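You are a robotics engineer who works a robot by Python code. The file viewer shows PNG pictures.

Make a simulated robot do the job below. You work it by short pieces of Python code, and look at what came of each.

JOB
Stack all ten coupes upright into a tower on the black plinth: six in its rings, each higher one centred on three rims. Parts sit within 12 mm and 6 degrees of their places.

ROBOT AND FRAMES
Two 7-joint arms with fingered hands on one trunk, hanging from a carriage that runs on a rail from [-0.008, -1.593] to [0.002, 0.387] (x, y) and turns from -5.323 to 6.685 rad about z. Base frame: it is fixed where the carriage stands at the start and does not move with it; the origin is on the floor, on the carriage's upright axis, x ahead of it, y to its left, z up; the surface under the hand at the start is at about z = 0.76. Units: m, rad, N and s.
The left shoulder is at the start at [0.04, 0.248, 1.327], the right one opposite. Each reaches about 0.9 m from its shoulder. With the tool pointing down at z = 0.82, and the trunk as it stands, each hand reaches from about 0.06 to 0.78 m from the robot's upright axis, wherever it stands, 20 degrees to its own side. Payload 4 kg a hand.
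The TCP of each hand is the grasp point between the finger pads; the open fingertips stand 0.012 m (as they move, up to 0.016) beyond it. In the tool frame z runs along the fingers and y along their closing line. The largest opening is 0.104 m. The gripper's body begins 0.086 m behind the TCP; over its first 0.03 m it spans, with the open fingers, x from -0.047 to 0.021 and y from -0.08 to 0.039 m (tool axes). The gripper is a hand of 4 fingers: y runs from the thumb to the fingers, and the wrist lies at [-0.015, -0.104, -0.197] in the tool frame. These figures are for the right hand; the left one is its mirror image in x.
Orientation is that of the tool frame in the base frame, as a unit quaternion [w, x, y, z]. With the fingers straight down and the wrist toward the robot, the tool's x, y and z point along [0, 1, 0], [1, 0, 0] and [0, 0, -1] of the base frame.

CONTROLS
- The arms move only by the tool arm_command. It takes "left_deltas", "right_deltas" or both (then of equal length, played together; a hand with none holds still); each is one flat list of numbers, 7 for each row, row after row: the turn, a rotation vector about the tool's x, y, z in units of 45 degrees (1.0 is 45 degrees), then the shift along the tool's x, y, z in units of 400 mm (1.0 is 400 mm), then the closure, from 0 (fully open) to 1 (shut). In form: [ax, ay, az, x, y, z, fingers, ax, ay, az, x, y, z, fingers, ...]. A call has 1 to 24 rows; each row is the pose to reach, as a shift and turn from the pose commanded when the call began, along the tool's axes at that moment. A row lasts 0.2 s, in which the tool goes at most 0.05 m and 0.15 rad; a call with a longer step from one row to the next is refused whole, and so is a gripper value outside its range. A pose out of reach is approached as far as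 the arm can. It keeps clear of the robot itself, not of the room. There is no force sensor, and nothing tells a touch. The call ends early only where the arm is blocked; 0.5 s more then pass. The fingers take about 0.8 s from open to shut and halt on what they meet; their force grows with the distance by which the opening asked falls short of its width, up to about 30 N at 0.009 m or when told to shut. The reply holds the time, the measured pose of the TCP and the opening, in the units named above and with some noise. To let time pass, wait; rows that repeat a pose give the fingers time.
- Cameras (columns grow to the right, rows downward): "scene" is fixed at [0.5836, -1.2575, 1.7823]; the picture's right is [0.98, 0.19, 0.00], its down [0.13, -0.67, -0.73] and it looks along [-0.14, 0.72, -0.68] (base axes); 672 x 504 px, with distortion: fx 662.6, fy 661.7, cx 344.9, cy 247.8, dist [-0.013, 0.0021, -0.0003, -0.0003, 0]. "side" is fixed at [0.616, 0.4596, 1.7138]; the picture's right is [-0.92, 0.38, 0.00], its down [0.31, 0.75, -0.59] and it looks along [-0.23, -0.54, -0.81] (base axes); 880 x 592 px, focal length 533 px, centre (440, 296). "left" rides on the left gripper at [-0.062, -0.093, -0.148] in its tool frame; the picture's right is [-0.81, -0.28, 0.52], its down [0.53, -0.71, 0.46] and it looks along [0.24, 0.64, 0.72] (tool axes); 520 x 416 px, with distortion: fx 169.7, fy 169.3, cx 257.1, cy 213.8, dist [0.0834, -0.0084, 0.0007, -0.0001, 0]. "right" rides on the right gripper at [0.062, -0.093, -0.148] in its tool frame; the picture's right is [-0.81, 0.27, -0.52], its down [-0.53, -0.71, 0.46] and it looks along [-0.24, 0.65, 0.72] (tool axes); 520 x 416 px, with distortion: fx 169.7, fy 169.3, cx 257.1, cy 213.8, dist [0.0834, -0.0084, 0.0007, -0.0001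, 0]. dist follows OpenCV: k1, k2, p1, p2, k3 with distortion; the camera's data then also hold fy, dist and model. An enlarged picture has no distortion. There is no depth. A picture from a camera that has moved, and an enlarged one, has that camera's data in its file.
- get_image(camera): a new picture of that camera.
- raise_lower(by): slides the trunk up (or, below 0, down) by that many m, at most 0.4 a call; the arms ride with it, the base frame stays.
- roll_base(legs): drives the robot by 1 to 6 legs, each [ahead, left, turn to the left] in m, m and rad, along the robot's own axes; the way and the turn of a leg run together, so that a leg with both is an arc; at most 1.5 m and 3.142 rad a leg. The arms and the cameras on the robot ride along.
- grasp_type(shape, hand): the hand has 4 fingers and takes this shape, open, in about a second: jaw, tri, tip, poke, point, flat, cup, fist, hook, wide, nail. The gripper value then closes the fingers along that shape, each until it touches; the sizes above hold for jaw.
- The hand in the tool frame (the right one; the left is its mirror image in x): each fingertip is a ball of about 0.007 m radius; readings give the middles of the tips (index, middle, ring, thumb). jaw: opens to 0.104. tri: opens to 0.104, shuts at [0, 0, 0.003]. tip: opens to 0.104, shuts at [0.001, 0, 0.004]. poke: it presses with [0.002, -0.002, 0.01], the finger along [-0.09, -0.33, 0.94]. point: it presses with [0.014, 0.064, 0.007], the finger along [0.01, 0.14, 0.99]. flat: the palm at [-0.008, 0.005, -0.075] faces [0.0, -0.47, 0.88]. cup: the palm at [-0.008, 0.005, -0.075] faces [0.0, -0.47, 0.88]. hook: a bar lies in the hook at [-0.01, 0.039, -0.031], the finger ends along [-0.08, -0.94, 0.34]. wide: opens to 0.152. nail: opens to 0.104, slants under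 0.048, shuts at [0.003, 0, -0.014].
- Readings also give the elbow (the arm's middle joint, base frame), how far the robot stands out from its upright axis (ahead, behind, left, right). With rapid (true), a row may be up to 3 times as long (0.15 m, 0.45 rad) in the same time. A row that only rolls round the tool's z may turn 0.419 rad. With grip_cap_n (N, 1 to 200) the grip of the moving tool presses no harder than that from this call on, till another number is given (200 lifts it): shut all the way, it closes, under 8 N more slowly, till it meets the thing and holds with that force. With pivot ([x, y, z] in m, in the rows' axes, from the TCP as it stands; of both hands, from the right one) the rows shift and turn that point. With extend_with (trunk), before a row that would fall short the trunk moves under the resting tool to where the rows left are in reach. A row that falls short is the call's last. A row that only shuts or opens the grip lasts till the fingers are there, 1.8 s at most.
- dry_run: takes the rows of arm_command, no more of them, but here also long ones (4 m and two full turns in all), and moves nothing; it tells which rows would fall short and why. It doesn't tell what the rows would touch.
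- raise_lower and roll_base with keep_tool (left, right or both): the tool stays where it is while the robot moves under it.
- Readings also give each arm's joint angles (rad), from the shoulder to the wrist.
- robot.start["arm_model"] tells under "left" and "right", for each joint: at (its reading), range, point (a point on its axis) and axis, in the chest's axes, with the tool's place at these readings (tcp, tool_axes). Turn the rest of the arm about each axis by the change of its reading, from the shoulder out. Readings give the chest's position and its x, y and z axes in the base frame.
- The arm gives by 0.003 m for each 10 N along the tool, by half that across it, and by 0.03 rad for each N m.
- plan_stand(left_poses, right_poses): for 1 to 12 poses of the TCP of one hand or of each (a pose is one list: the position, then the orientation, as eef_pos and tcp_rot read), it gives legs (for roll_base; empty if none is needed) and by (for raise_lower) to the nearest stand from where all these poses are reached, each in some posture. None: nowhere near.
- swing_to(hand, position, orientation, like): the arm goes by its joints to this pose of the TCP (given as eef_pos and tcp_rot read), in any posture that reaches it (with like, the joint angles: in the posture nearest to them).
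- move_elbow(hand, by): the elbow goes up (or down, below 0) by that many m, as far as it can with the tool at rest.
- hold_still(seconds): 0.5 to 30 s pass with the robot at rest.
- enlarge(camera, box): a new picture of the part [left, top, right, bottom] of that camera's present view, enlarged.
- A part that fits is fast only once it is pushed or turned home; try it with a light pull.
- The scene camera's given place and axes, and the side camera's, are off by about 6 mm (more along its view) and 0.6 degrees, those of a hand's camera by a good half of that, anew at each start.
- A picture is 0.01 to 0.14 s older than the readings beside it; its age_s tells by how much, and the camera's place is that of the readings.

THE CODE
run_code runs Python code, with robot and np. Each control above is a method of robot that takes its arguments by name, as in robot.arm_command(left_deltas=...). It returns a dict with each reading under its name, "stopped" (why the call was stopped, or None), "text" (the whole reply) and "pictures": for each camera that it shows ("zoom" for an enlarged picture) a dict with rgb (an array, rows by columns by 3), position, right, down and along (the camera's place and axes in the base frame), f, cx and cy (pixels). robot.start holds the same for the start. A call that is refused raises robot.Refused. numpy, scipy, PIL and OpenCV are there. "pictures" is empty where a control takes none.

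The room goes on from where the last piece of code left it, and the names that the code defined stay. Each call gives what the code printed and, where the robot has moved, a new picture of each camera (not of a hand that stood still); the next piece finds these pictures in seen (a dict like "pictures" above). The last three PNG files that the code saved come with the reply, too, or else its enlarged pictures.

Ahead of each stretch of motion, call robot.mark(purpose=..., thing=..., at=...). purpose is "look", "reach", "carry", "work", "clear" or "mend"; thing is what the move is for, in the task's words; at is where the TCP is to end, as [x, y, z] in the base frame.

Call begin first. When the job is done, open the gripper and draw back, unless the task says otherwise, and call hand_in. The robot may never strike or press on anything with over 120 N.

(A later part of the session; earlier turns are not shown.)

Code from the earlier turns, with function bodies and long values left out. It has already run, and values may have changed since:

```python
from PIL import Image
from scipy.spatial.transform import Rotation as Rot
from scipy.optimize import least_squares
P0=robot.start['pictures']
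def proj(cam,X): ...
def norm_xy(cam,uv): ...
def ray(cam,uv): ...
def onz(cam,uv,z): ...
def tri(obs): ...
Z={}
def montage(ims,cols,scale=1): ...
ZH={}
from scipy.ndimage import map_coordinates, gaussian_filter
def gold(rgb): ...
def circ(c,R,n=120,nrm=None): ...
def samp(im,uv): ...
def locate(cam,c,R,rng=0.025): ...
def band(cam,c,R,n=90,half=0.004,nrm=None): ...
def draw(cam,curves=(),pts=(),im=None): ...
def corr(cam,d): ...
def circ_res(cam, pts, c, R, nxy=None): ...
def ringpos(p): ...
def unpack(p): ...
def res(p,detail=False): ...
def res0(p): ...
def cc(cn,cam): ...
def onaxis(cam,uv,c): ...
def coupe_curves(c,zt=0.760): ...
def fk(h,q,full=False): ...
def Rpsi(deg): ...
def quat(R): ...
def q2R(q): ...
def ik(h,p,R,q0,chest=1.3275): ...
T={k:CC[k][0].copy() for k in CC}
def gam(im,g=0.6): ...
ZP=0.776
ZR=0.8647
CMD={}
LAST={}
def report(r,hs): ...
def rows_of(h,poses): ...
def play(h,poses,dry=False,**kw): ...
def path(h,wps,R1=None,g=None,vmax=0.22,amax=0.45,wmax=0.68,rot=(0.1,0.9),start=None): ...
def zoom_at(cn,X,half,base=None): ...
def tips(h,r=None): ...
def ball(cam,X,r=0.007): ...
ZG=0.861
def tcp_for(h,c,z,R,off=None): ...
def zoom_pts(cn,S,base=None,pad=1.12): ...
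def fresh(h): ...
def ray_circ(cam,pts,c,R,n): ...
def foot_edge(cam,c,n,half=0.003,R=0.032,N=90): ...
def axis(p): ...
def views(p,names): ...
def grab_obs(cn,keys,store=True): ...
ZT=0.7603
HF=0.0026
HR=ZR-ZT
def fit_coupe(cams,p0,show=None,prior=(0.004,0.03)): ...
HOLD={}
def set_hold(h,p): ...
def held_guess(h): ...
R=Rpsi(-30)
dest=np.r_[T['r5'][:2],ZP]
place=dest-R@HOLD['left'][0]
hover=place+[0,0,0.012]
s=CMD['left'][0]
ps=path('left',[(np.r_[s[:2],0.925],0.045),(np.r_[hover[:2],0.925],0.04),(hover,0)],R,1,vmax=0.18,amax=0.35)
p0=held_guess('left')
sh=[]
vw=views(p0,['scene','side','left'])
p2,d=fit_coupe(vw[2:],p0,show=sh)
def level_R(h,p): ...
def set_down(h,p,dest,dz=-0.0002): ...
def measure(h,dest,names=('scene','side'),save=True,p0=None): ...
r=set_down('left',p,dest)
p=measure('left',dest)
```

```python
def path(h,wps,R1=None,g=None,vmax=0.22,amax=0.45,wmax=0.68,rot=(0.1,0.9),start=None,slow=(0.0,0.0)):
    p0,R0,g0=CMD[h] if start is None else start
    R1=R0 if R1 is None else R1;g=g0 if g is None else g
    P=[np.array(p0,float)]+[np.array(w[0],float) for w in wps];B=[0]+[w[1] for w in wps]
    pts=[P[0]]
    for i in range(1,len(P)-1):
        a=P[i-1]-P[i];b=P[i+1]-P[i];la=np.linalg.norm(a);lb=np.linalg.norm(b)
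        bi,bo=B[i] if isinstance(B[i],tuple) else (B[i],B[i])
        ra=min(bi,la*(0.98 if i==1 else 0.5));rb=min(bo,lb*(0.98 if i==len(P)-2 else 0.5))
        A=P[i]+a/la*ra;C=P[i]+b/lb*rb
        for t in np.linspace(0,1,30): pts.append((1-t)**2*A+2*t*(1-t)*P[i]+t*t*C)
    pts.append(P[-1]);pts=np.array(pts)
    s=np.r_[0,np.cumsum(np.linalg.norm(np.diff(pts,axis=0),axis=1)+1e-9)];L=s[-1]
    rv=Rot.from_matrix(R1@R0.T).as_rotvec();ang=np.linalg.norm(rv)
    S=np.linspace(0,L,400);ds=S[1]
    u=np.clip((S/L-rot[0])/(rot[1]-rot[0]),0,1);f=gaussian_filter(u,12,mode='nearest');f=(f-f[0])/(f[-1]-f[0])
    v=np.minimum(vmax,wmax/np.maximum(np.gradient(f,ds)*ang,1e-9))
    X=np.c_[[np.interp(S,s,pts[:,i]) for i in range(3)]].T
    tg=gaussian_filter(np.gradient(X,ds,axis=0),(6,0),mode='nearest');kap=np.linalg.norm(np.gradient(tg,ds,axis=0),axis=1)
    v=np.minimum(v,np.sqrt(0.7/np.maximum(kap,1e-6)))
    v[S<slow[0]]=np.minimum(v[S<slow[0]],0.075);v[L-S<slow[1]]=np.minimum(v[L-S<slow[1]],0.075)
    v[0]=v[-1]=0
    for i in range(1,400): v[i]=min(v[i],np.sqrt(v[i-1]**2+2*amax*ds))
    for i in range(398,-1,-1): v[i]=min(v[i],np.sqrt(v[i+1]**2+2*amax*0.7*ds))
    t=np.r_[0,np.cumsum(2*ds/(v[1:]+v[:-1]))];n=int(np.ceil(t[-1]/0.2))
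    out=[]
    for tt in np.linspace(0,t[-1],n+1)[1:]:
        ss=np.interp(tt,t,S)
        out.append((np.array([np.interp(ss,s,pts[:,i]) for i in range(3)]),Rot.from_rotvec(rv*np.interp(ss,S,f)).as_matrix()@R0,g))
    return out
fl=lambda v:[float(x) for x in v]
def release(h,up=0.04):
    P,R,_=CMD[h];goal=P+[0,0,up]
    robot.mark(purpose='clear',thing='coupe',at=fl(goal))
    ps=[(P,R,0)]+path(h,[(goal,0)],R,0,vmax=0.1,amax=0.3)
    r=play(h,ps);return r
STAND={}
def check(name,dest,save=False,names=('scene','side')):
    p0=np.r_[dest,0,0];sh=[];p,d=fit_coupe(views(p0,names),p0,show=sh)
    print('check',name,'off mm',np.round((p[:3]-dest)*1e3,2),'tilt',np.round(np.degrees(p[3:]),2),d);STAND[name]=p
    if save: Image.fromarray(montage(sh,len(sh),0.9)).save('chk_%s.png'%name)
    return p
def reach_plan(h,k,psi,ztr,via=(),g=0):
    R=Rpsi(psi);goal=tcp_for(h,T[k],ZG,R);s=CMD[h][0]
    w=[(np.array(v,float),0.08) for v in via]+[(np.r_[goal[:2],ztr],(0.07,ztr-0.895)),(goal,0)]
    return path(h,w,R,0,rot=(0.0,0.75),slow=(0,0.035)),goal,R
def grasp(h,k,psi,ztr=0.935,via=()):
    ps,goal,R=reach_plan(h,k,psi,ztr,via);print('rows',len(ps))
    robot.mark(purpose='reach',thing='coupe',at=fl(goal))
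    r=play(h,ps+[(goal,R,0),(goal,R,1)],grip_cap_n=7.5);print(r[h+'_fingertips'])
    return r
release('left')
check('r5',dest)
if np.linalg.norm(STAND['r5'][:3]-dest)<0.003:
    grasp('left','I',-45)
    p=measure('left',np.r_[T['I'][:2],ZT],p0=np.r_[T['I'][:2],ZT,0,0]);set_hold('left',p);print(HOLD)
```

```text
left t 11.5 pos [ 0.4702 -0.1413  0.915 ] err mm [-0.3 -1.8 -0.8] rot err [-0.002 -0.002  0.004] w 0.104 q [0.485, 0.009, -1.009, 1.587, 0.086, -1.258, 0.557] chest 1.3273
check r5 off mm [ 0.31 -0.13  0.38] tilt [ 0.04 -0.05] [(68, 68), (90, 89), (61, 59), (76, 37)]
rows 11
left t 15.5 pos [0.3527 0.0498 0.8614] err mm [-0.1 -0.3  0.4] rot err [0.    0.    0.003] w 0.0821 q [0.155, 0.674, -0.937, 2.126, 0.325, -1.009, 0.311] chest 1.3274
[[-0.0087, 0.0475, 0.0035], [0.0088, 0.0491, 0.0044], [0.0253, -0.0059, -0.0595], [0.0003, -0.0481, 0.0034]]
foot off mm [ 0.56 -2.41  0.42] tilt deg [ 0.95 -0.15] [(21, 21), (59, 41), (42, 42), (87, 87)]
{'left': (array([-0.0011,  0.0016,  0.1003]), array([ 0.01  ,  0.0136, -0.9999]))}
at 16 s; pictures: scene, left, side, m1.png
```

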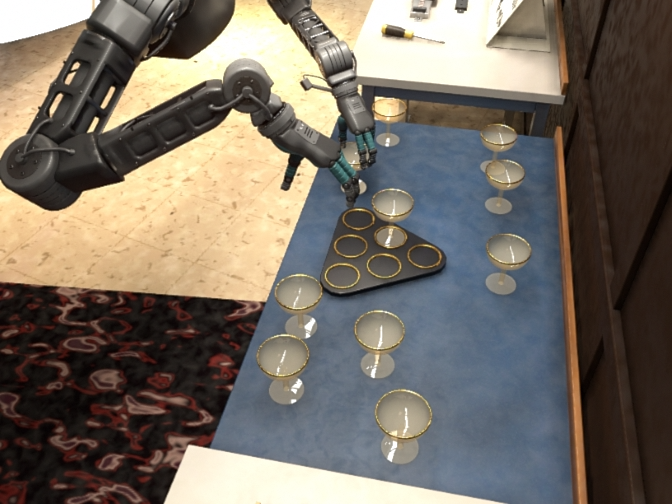

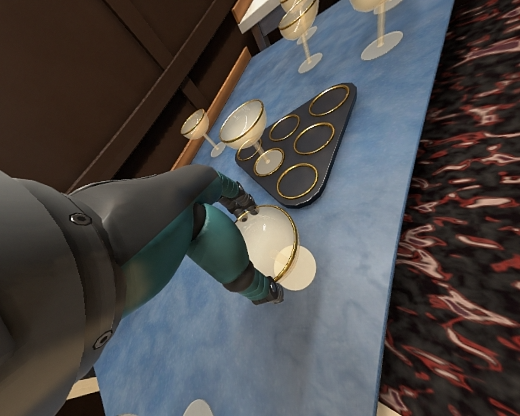

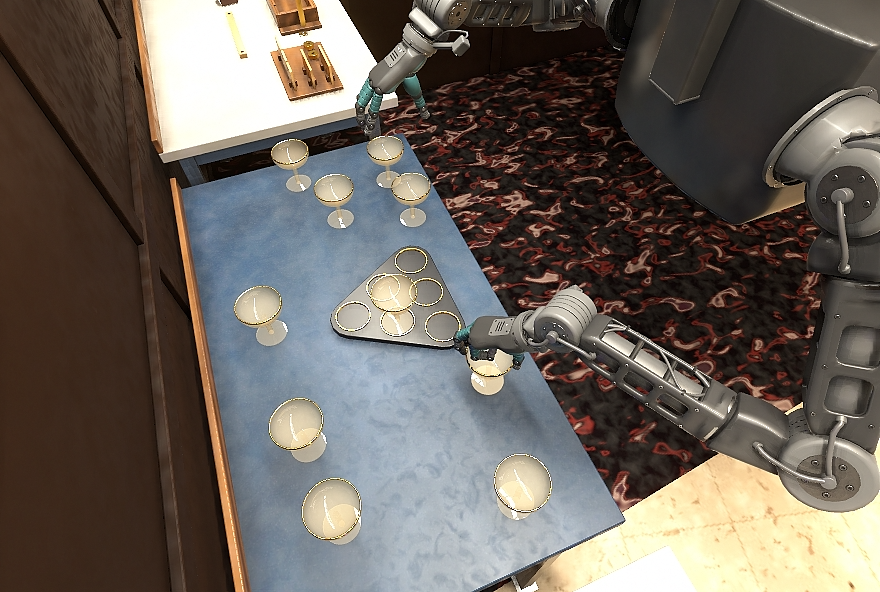

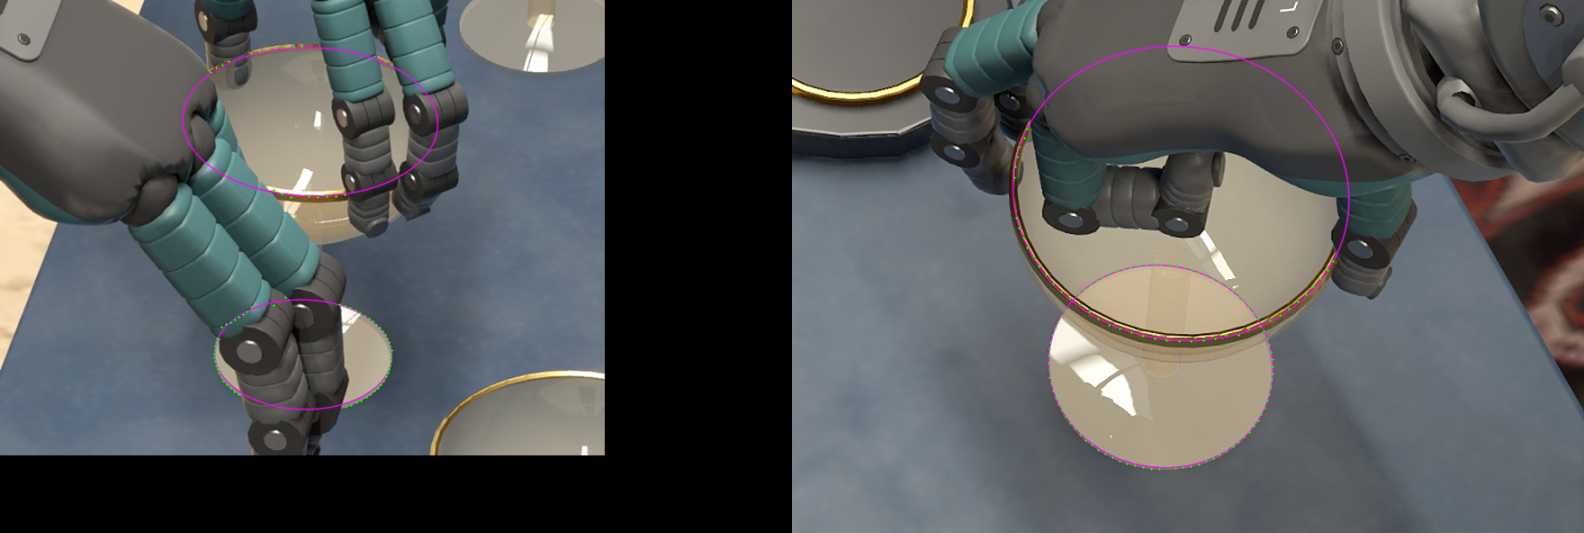

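```python
zz=np.linspace(0.062,0.1055,24)
PROF=np.array([(0.032,0),(0.032,0.003)]+[(0.006,z) for z in np.linspace(0.003,0.062,14)]+[(0.0453*(1-((0.1055-z)/0.0436)**2.3)**(1/2.3),z) for z in zz])
WORLD={k:np.r_[T[k][:2],ZT] for k in 'ABCDEFGJ'};WORLD['r5']=STAND['r5'][:3]
HAND=[((-0.009,0.059,0.004),.008),((0.009,0.059,0.004),.008),((-0.010,0.063,-0.012),.009),((0.011,0.063,-0.012),.009),((-0.012,0.064,-0.035),.011),((0.014,0.064,-0.035),.011),((0,-0.059,0.002),.008),((0,-0.055,-0.014),.009),((0,-0.046,-0.04),.012),((0.032,0.02,-0.04),.012),((0.028,0.0,-0.042),.011)]
def clearance(h,ps,held=True,skip=()):
    dense=[];prev=CMD[h]
    for p in ps:
        for a in (0.25,.5,.75,1): dense.append((prev[0]*(1-a)+p[0]*a,Rot.from_rotvec(a*Rot.from_matrix(p[1]@prev[1].T).as_rotvec()).as_matrix()@prev[1]))
        prev=p
    best={}
    for i,(P,R) in enumerate(dense):
        for k,c in WORLD.items():
            if k in skip: continue
            if held:
                f=P+R@HOLD[h][0];D=np.linalg.norm(f[:2]-c[:2])
                if D<0.2:
                    d=np.hypot(np.maximum(D-PROF[:,None,0]-PROF[None,:,0],0),f[2]+PROF[:,None,1]-c[2]-PROF[None,:,1]).min()
                    if d<best.get(('glass',k),(1,))[0]:best['glass',k]=(d,(i+1)/4)
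            for o,rr in HAND:
                o=np.array(o)*[1 if h=='left' else -1,1,1]
                if held and abs(o[1])>0.04: o[1]-=np.sign(o[1])*0.008
                X=P+R@o;D=np.linalg.norm(X[:2]-c[:2])
                if D>0.15: continue
                d=np.hypot(np.maximum(D-PROF[:,0],0),X[2]-c[2]-PROF[:,1]).min()-rr
                if d<best.get(('hand',k),(1,))[0]:best['hand',k]=(d,(i+1)/4)
    print('clearance mm (row of %d):'%len(ps),{k:(round(v[0]*1e3,1),v[1]) for k,v in best.items() if v[0]<0.035})
    return min([v[0] for v in best.values()]+[1])
def carry_R(h,psi):
    R=Rpsi(psi);n=R@HOLD[h][1];return Rot.from_rotvec(np.cross(n,[0,0,1.])).as_matrix()@R
h='left';R=carry_R(h,-45);dest=np.r_[T['r2'][:2],ZP];place=dest-R@HOLD[h][0];hover=place+[0,0,0.012];s=CMD[h][0]
ps=path(h,[(np.r_[s[:2],0.925],0.045),((0.358,-0.14,0.925),0.05),(np.r_[hover[:2],0.925],(0.03,0.025)),(hover,0)],R,1,vmax=0.18,amax=0.35,slow=(0.01,0.02))
if clearance(h,ps)>0.004:
    robot.mark(purpose='carry',thing='coupe',at=fl(place))
    r=play(h,ps);p=measure(h,dest)
```

```text
clearance mm (row of 13): {('hand', 'r5'): (np.float64(32.3), 13.0), ('glass', 'r5'): (np.float64(5.3), 13.0)}
left t 18.6 pos [ 0.3885 -0.1831  0.8889] err mm [0.7 0.4 0.6] rot err [ 0.002 -0.003  0.001] w 0.082 q [0.401, -0.002, -1.131, 1.63, 0.099, -1.19, 0.417] chest 1.3271
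foot off mm [-1.07  1.6  11.18] tilt deg [ 0.3  -0.16] [(41, 41), (86, 63), (37, 37), (56, 49)]
at 19 s; pictures: scene, left, side, m1.png
```

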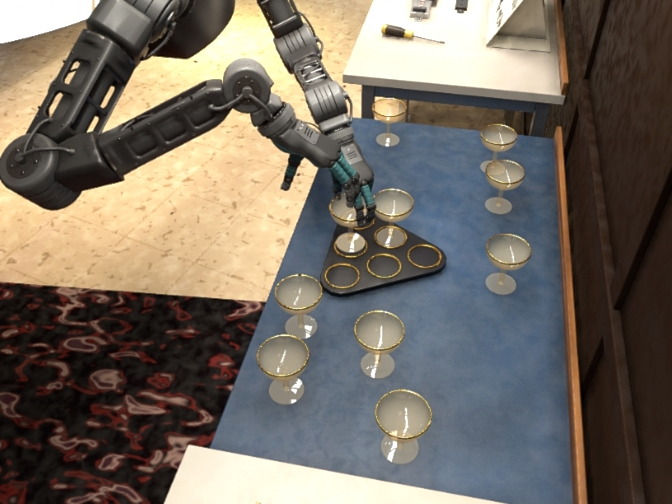

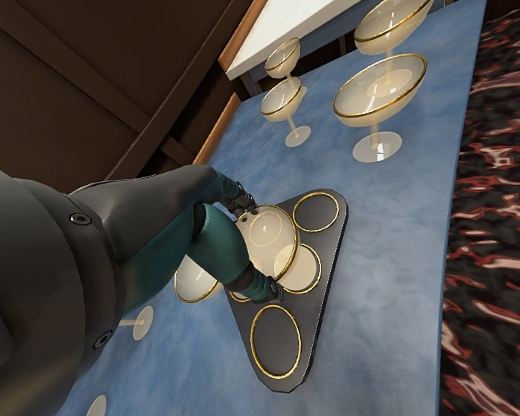

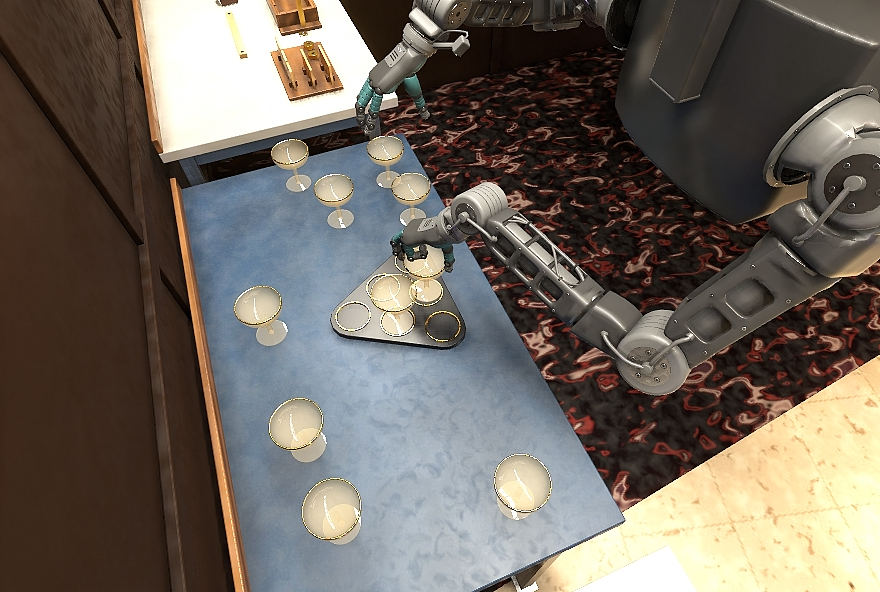

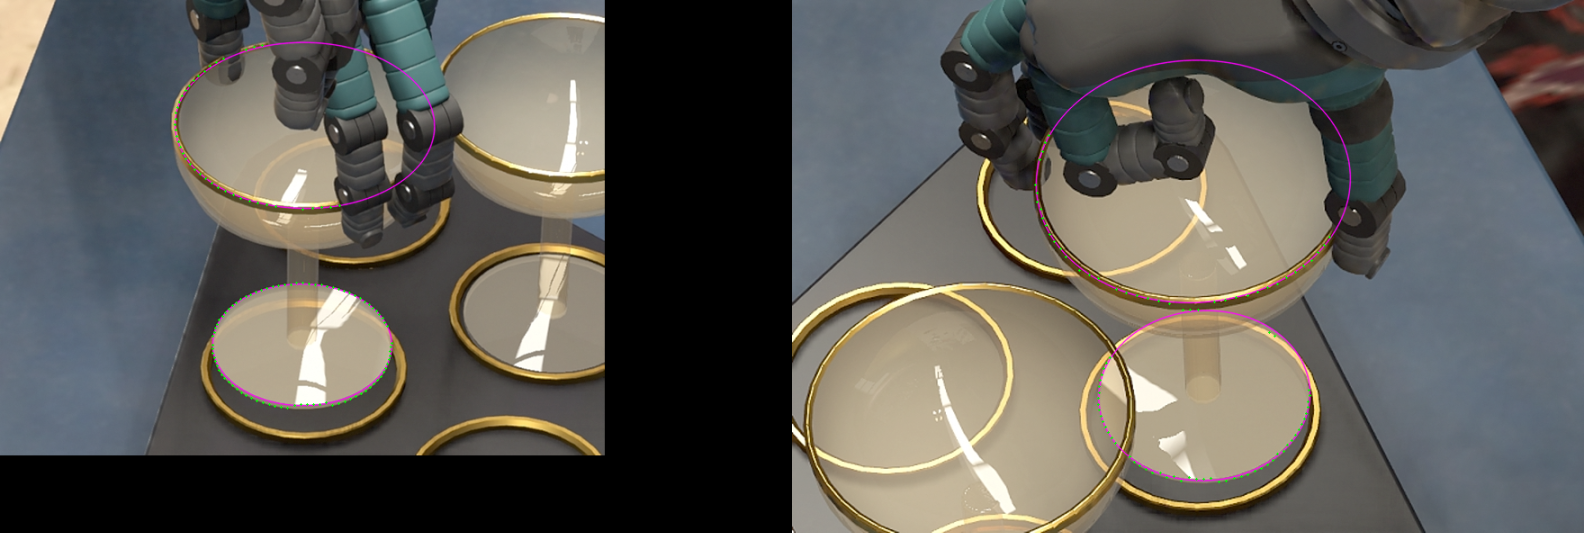

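```python
r=set_down('left',p,dest)
p=measure('left',dest)
```

```text
left t 20.0 pos [ 0.3886 -0.1852  0.8769] err mm [ 0.3 -0.3  0. ] rot err [0.005 0.002 0.001] w 0.0821 q [0.394, -0.003, -1.134, 1.6, 0.093, -1.159, 0.419] chest 1.3271
foot off mm [0.06 0.36 0.4 ] tilt deg [ 0.11 -0.09] [(41, 41), (90, 85), (36, 36), (83, 64)]
at 20 s; pictures: scene, left, side, m1.png
```

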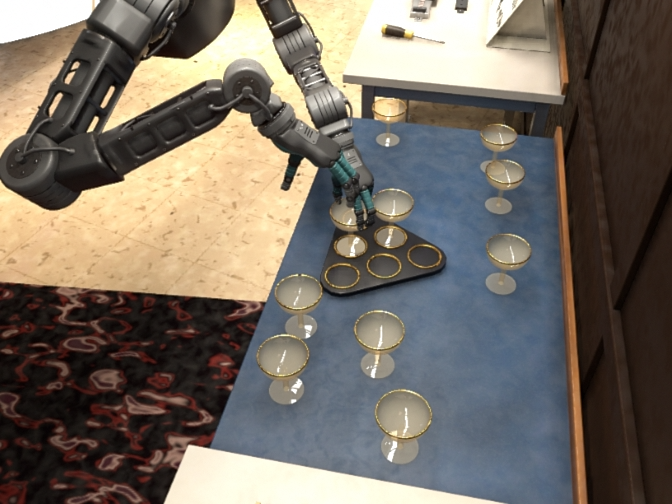

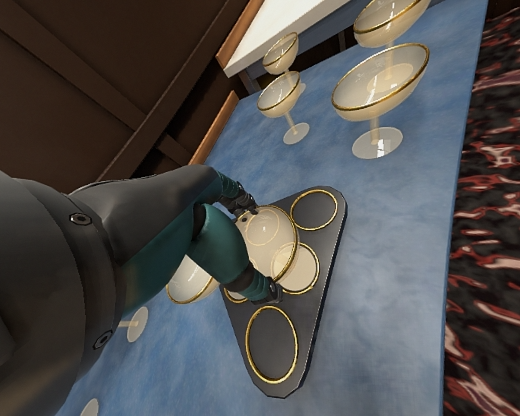

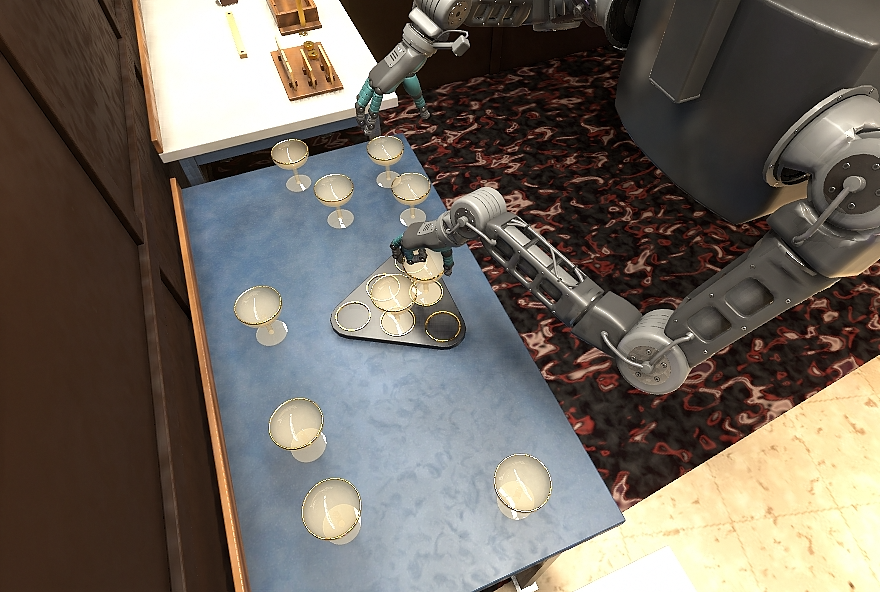

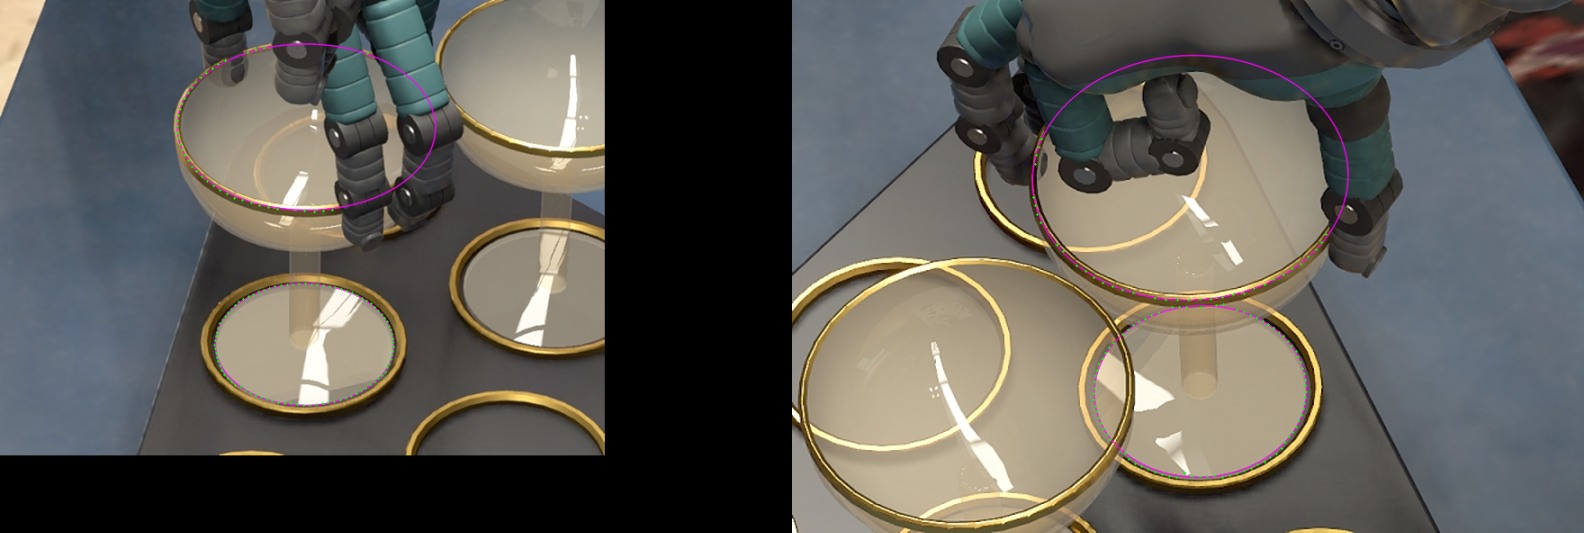

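```python
release('left');WORLD['r2']=check('r2',dest)[:3]
print('rail',onz(cc('scene',P0['scene']),[(555,140),(565,300),(572,480)],ZT),onz(cc('side',P0['side']),[(181,190),(215,380),(246,580)],ZT))
ps,goal,R=reach_plan('left','F',-15,0.935);clearance('left',ps,False);r=play('left',ps,dry=True)
```

```text
left t 26.5 pos [ 0.3884 -0.1834  0.9168] err mm [ 0.1  1.5 -0.1] rot err [-0.003  0.001  0.001] w 0.0965 q [0.429, -0.003, -1.124, 1.688, 0.124, -1.255, 0.424] chest 1.3274
check r2 off mm [-0.14  0.32  0.43] tilt [ 0.07 -0.02] [(60, 60), (90, 89), (75, 75), (82, 69)]
rail [[ 0.8571  0.3614  0.7603]
 [ 0.8556 -0.2436  0.7603]
 [ 0.8483 -0.6536  0.7603]] [[ 0.8472 -0.7427  0.7603]
 [ 0.8495 -0.1593  0.7603]
 [ 0.858   0.218   0.7603]]
clearance mm (row of 15): {('hand', 'r5'): (np.float64(26.6), 2.5), ('hand', 'r2'): (np.float64(26.7), 0.25), ('hand', 'F'): (np.float64(4.0), 15.0)}
dry: every row is in reach
left fingertips at the last pose, as now bent (base frame): [[0.765, 0.017, 0.858], [0.771, 0.034, 0.857], [0.711, 0.067, 0.917], [0.655, 0.056, 0.859]]
at 29 s; pictures: scene, left, side, 101_zoom.png, 102_zoom.png
```

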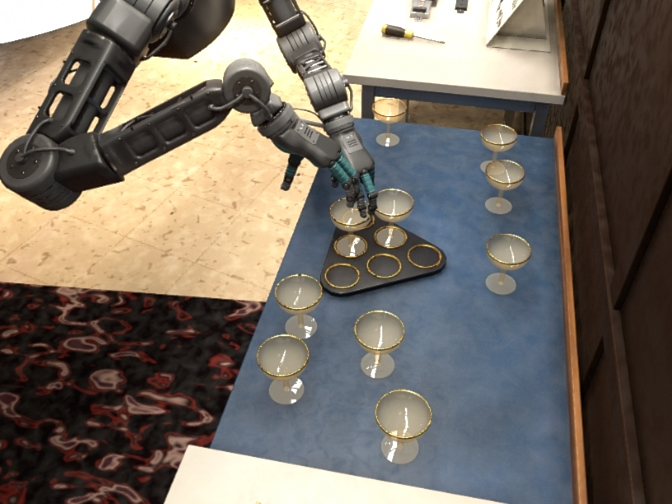

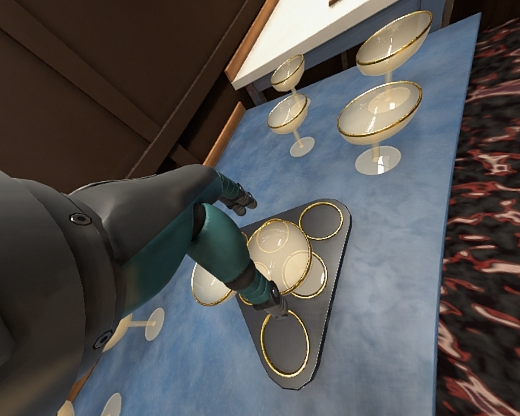

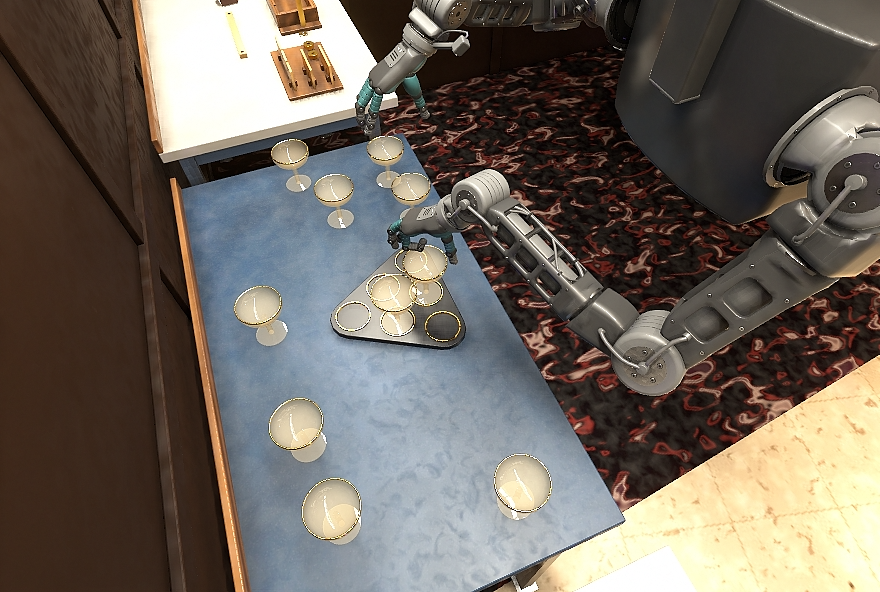

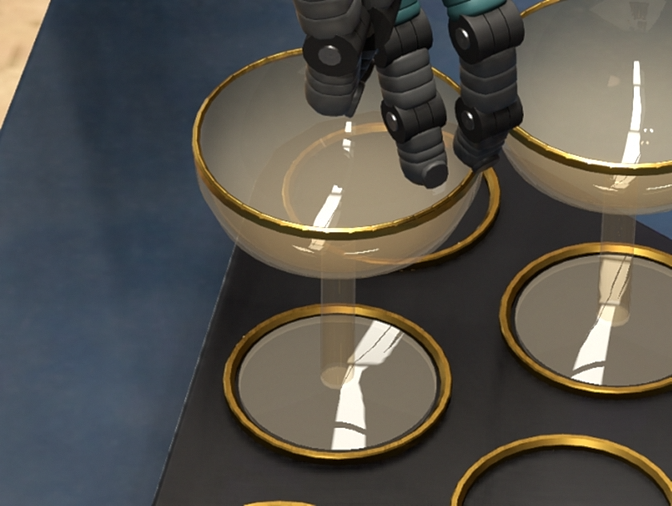

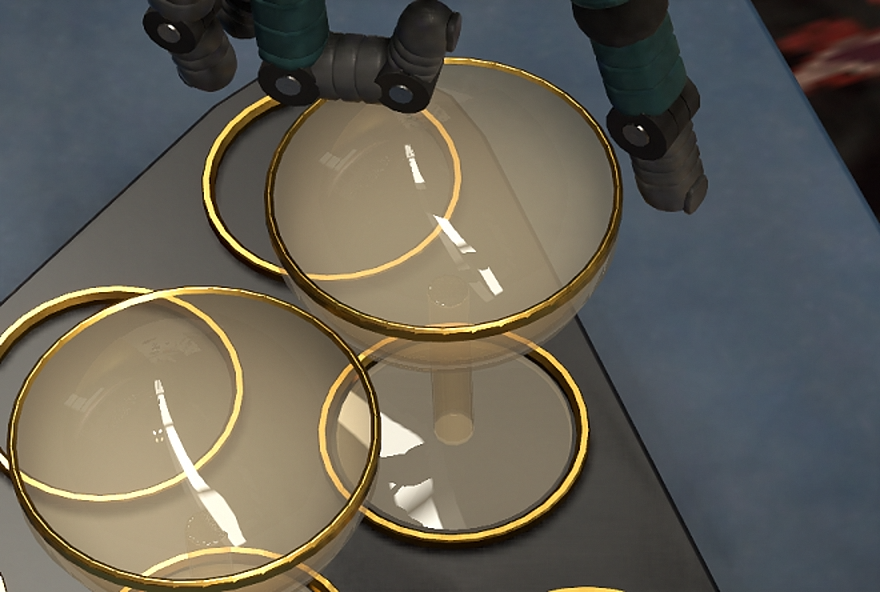

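```python
print(LAST['text'])
print(r)
```

```text
time: 26.5
left_eef_pos: [0.3884, -0.1834, 0.9168]
left_tcp_rot: [0.008, 0.923, 0.383, 0.008]
left_gripper_width: 0.0965
left_shape: tri
left_fingertips: [[-0.0087, 0.057, 0.0033], [0.0089, 0.0586, 0.004], [0.0253, -0.0076, -0.0556], [-0.0007, -0.0588, 0.0015]]
left_joint angles: [0.429, -0.003, -1.124, 1.688, 0.124, -1.255, 0.424]
left_elbow: [0.188, 0.2212, 1.0372]
right_eef_pos: [0.3676, -0.3755, 1.0793]
right_tcp_rot: [-0.001, 0.705, 0.709, 0.0]
right_gripper_width: 0.1034
right_shape: jaw
right_fingertips: [[0.0062, 0.0585, 0.0037], [-0.0106, 0.0593, 0.0039], [-0.0284, 0.0591, 0.0], [0.0003, -0.0586, 0.0017]]
right_joint angles: [-0.597, 0.901, 0.628, 2.51, 0.89, -1.367, 0.44]
right_elbow: [-0.0452, -0.5143, 1.1559]
left joints allow a turn about the tool's z of: [2.269, -0.349]
trunk travel left (down, up): [-0.449, 0.314]
robot x, y, heading: [0.0008, -0.0014, 0.002]
stands out: [0.454, 0.118, 0.315, 0.595]
chest position: [-0.0001, -0.0007, 1.3274]
chest axes: [[1.0, 0.0, 0.0], [0.0, 1.0, 0.0], [0.0, 0.0, 1.0]]
{'stopped': None, 'text': 'every row is in reach\nleft fingertips at the last pose, as now bent (base frame): [[0.765, 0.017, 0.858], [0.771, 0.034, 0.857], [0.711, 0.067, 0.917], [0.655, 0.056, 0.859]]', 'every row is in reach': '', 'left fingertips at the last pose, as now bent (base frame)': [[0.765, 0.017, 0.858], [0.771, 0.034, 0.857], [0.711, 0.067, 0.917], [0.655, 0.056, 0.859]], 'pictures': {}}
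at 29 s; pictures: none, as the robot has not moved
```

```python
def after_grasp(h,k,names=('scene','side')):
    c=np.r_[T[k][:2],ZT];p=measure(h,c,p0=np.r_[c,0,0],names=names);set_hold(h,p);print(HOLD[h]);WORLD.pop(k,None);return p
grasp('left','F',-15);after_grasp('left','F')
h='left';dest=np.r_[T['r3'][:2],ZP];s=CMD[h][0]
for psi in (15,25):
    R=carry_R(h,psi);place=dest-R@HOLD[h][0];hover=place+[0,0,0.012]
    ps=path(h,[(np.r_[s[:2],0.925],0.045),((0.42,-0.035,0.925),0.06),(np.r_[hover[:2],0.925],(0.03,0.025)),(hover,0)],R,1,vmax=0.2,amax=0.35,slow=(0.01,0.02),rot=(0.1,0.75))
    clearance(h,ps+[(place,R,1)]);play(h,ps+[(place,R,1),(place+[0,0,0.045],R,0)],dry=True)
```

```text
rows 15
left t 35.0 pos [0.7108 0.0409 0.862 ] err mm [-0.4 -0.3  1. ] rot err [-0.002 -0.004 -0.002] w 0.0813 q [0.84, -0.021, -0.695, 0.721, 0.33, -0.815, 0.264] chest 1.3265
[[-0.009, 0.0475, 0.004], [0.009, 0.0499, 0.0035], [0.0253, -0.0076, -0.0556], [-0.0002, -0.0476, 0.0033]]
foot off mm [ 0.73 -0.19  0.43] tilt deg [ 1.04 -0.04] [(65, 65), (74, 58), (36, 36), (84, 84)]
(array([0.0002, 0.0003, 0.1003]), array([ 0.004 ,  0.0178, -0.9998]))
clearance mm (row of 16): {('glass', 'r5'): (np.float64(4.5), 16.0), ('hand', 'r5'): (np.float64(6.3), 16.0), ('glass', 'r2'): (np.float64(3.9), 16.0)}
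dry: every row is in reach
left fingertips at the last pose, as now bent (base frame): [[0.438, -0.089, 0.918], [0.435, -0.071, 0.918], [0.375, -0.071, 0.977], [0.343, -0.105, 0.917]]
clearance mm (row of 16): {('glass', 'r5'): (np.float64(4.5), 16.0), ('hand', 'r5'): (np.float64(14.5), 16.0), ('glass', 'r2'): (np.float64(3.9), 16.0), ('hand', 'r2'): (np.float64(31.5), 16.0)}
dry: every row is in reach
left fingertips at the last pose, as now bent (base frame): [[0.437, -0.081, 0.918], [0.431, -0.063, 0.918], [0.371, -0.074, 0.977], [0.346, -0.113, 0.917]]
at 35 s; pictures: scene, left, side, m1.png
```

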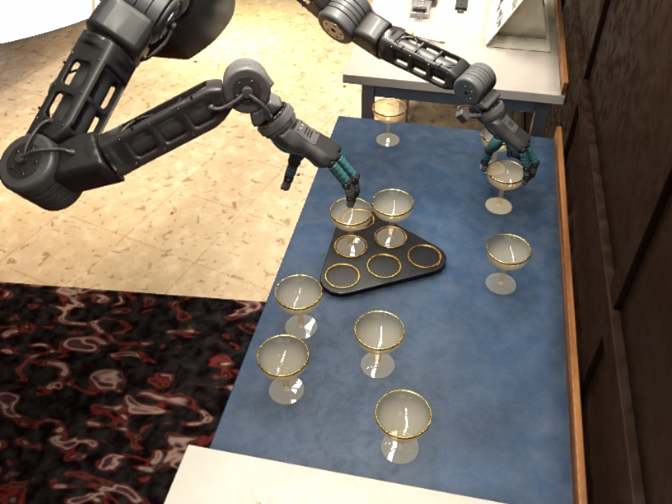

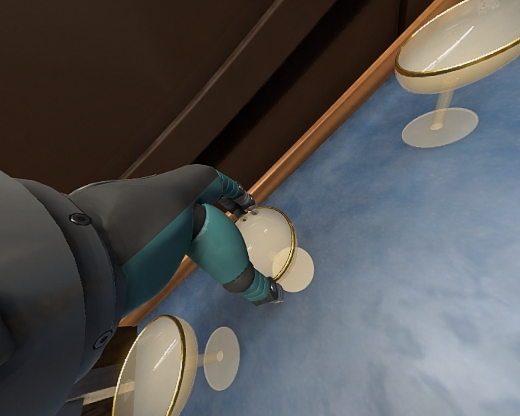

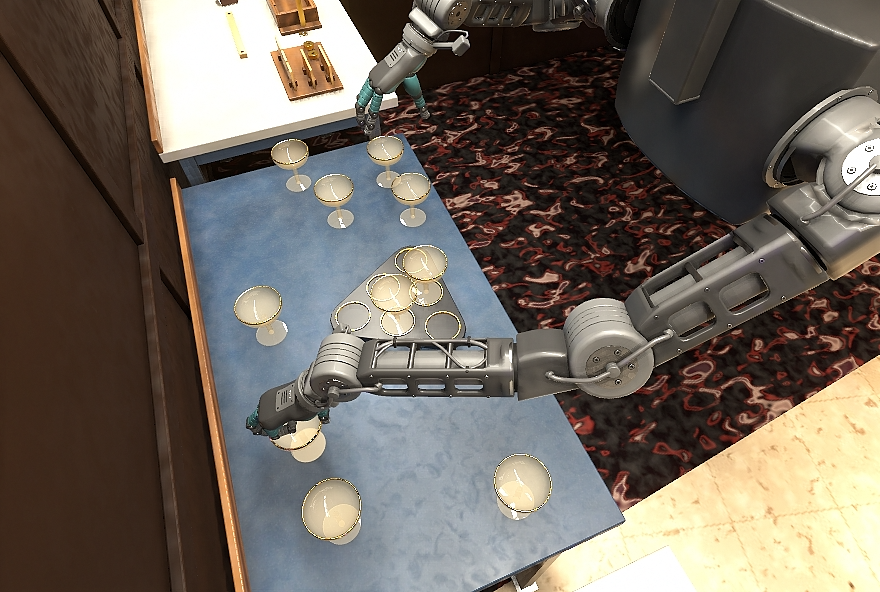

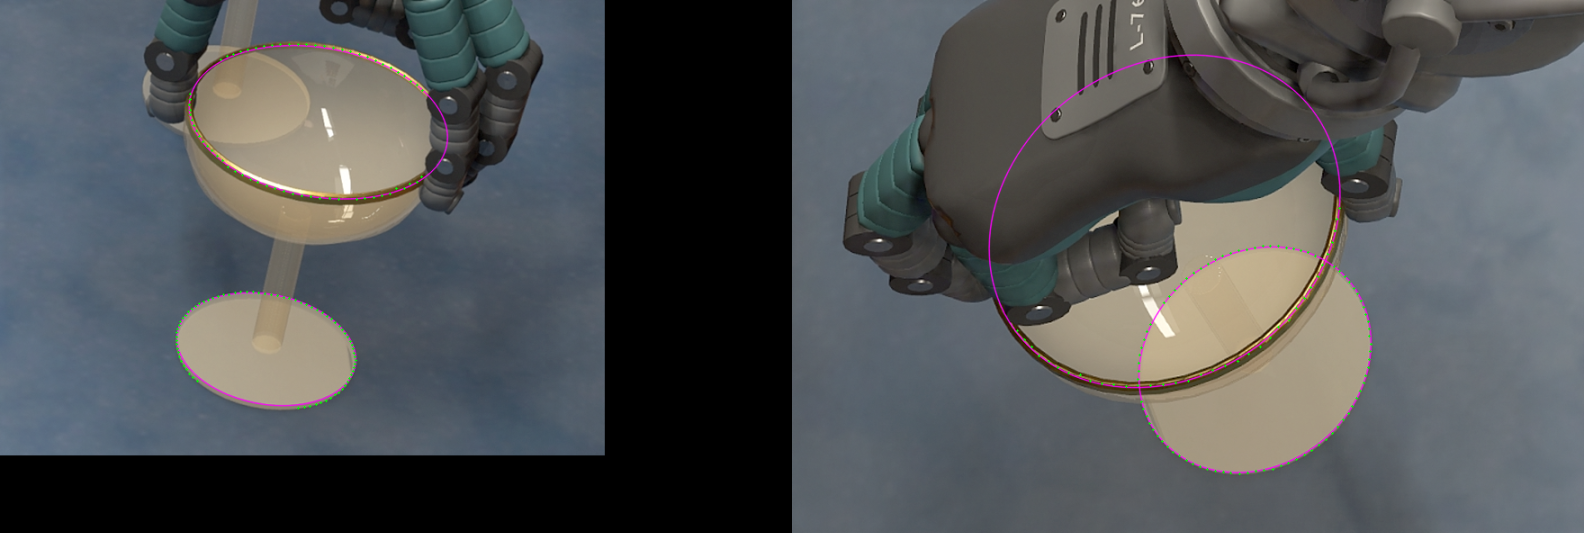

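```python
def carry(h,dest,psi,ztr,vias,free=(0,0),hov=0.012,rot=(0.1,0.75),lift=0.045,go=True,vmax=0.2,minc=0.004):
    s=CMD[h][0];R=carry_R(h,psi);place=dest-R@HOLD[h][0];hover=place+[free[0],free[1],hov]
    w=[(np.r_[s[:2],ztr if np.isscalar(ztr) else ztr[0]],lift)];z1=ztr if np.isscalar(ztr) else ztr[1]
    w+=[(np.r_[v[:2],z1] if len(v)==2 else np.array(v),0.06) for v in vias]+[(np.r_[hover[:2],z1],(0.035,min(0.03,z1-hover[2]-0.01))),(hover,0)]
    ps=path(h,w,R,1,vmax=vmax,amax=0.35,slow=(0.01,0.02),rot=rot)
    c=clearance(h,ps);d=play(h,ps+[(place,R,1),(place+[0,0,0.04],R,0)][:24-len(ps)],dry=True)
    if go and c>minc and d['text'].startswith('every row is in reach'):
        robot.mark(purpose='carry',thing='coupe',at=fl(place))
        r=play(h,ps);print(r[h+'_fingertips']);return measure(h,dest)
    print('not moved');return ps
p=carry('left',dest,29,0.925,[(0.42,-0.035)],free=(-0.001,0.002))
```

```text
clearance mm (row of 15): {('glass', 'r5'): (np.float64(7.3), 15.0), ('hand', 'r5'): (np.float64(21.4), 15.0), ('glass', 'r2'): (np.float64(6.8), 15.0), ('hand', 'r2'): (np.float64(31.0), 15.0)}
dry: every row is in reach
left fingertips at the last pose, as now bent (base frame): [[0.436, -0.077, 0.913], [0.429, -0.061, 0.913], [0.37, -0.075, 0.972], [0.347, -0.116, 0.912]]
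left t 38.5 pos [ 0.3877 -0.0909  0.8872] err mm [-0.2 -0.4 -1. ] rot err [ 0.001 -0.003 -0.003] w 0.08 q [0.473, -0.03, -1.285, 1.614, -0.222, -1.901, 1.669] chest 1.3267
[[-0.009, 0.0475, 0.004], [0.0092, 0.0486, 0.0041], [0.0246, -0.0031, -0.0662], [-0.0001, -0.0469, 0.0031]]
foot off mm [-1.91  3.3  11.23] tilt deg [-0.06  0.11] [(46, 46), (67, 45), (38, 38), (63, 55)]
at 39 s; pictures: scene, left, side, m1.png
```

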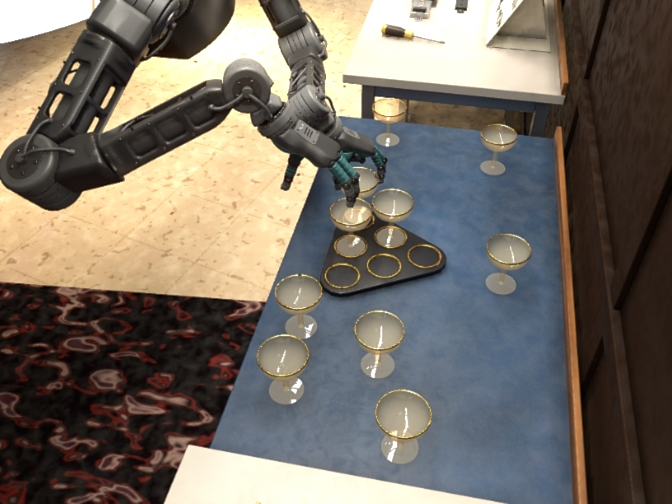

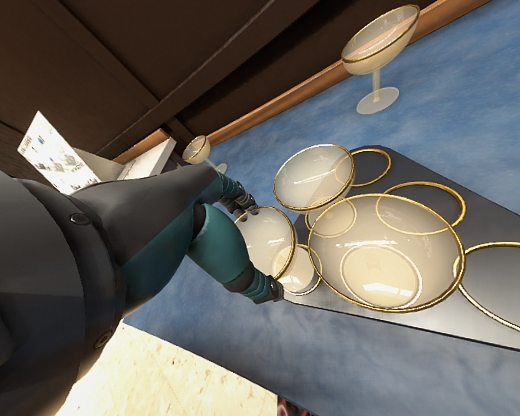

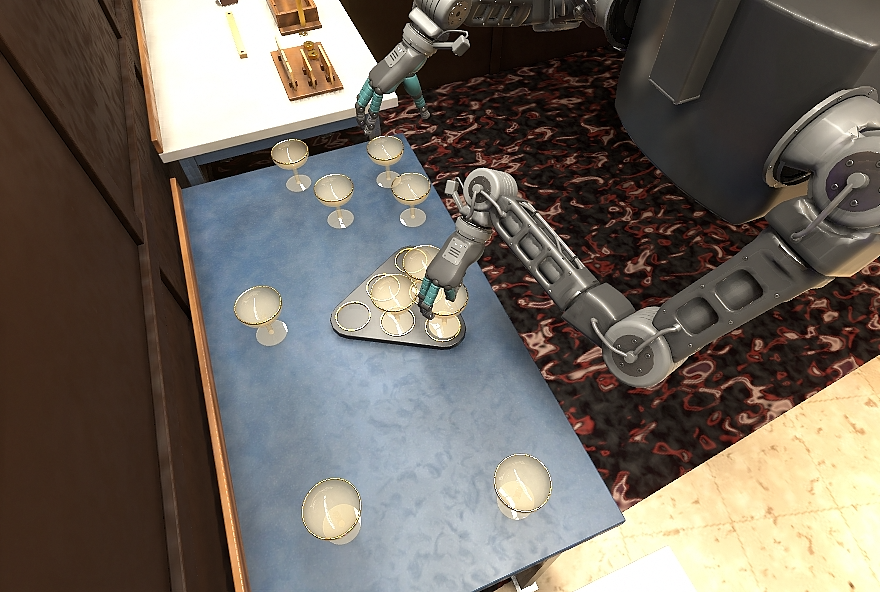

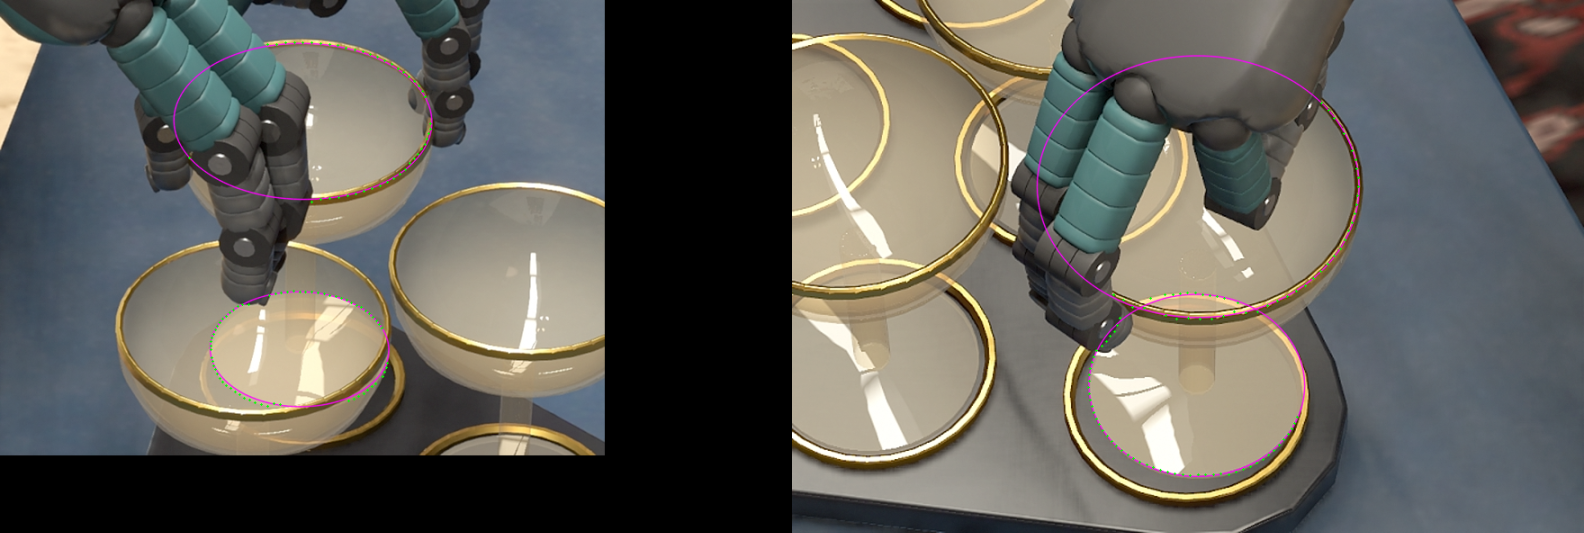

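```python
r=set_down('left',p,dest)
p=measure('left',dest)
```

```text
left t 40.0 pos [ 0.3909 -0.0943  0.8767] err mm [ 0.9 -0.3 -0.1] rot err [-0.001 -0.004 -0.003] w 0.0794 q [0.546, -0.024, -1.358, 1.567, -0.126, -1.878, 1.756] chest 1.3272
foot off mm [ 0.78 -0.35  0.28] tilt deg [0.2 0.1] [(45, 45), (83, 79), (35, 35), (81, 72)]
at 40 s; pictures: scene, left, side, m1.png
```

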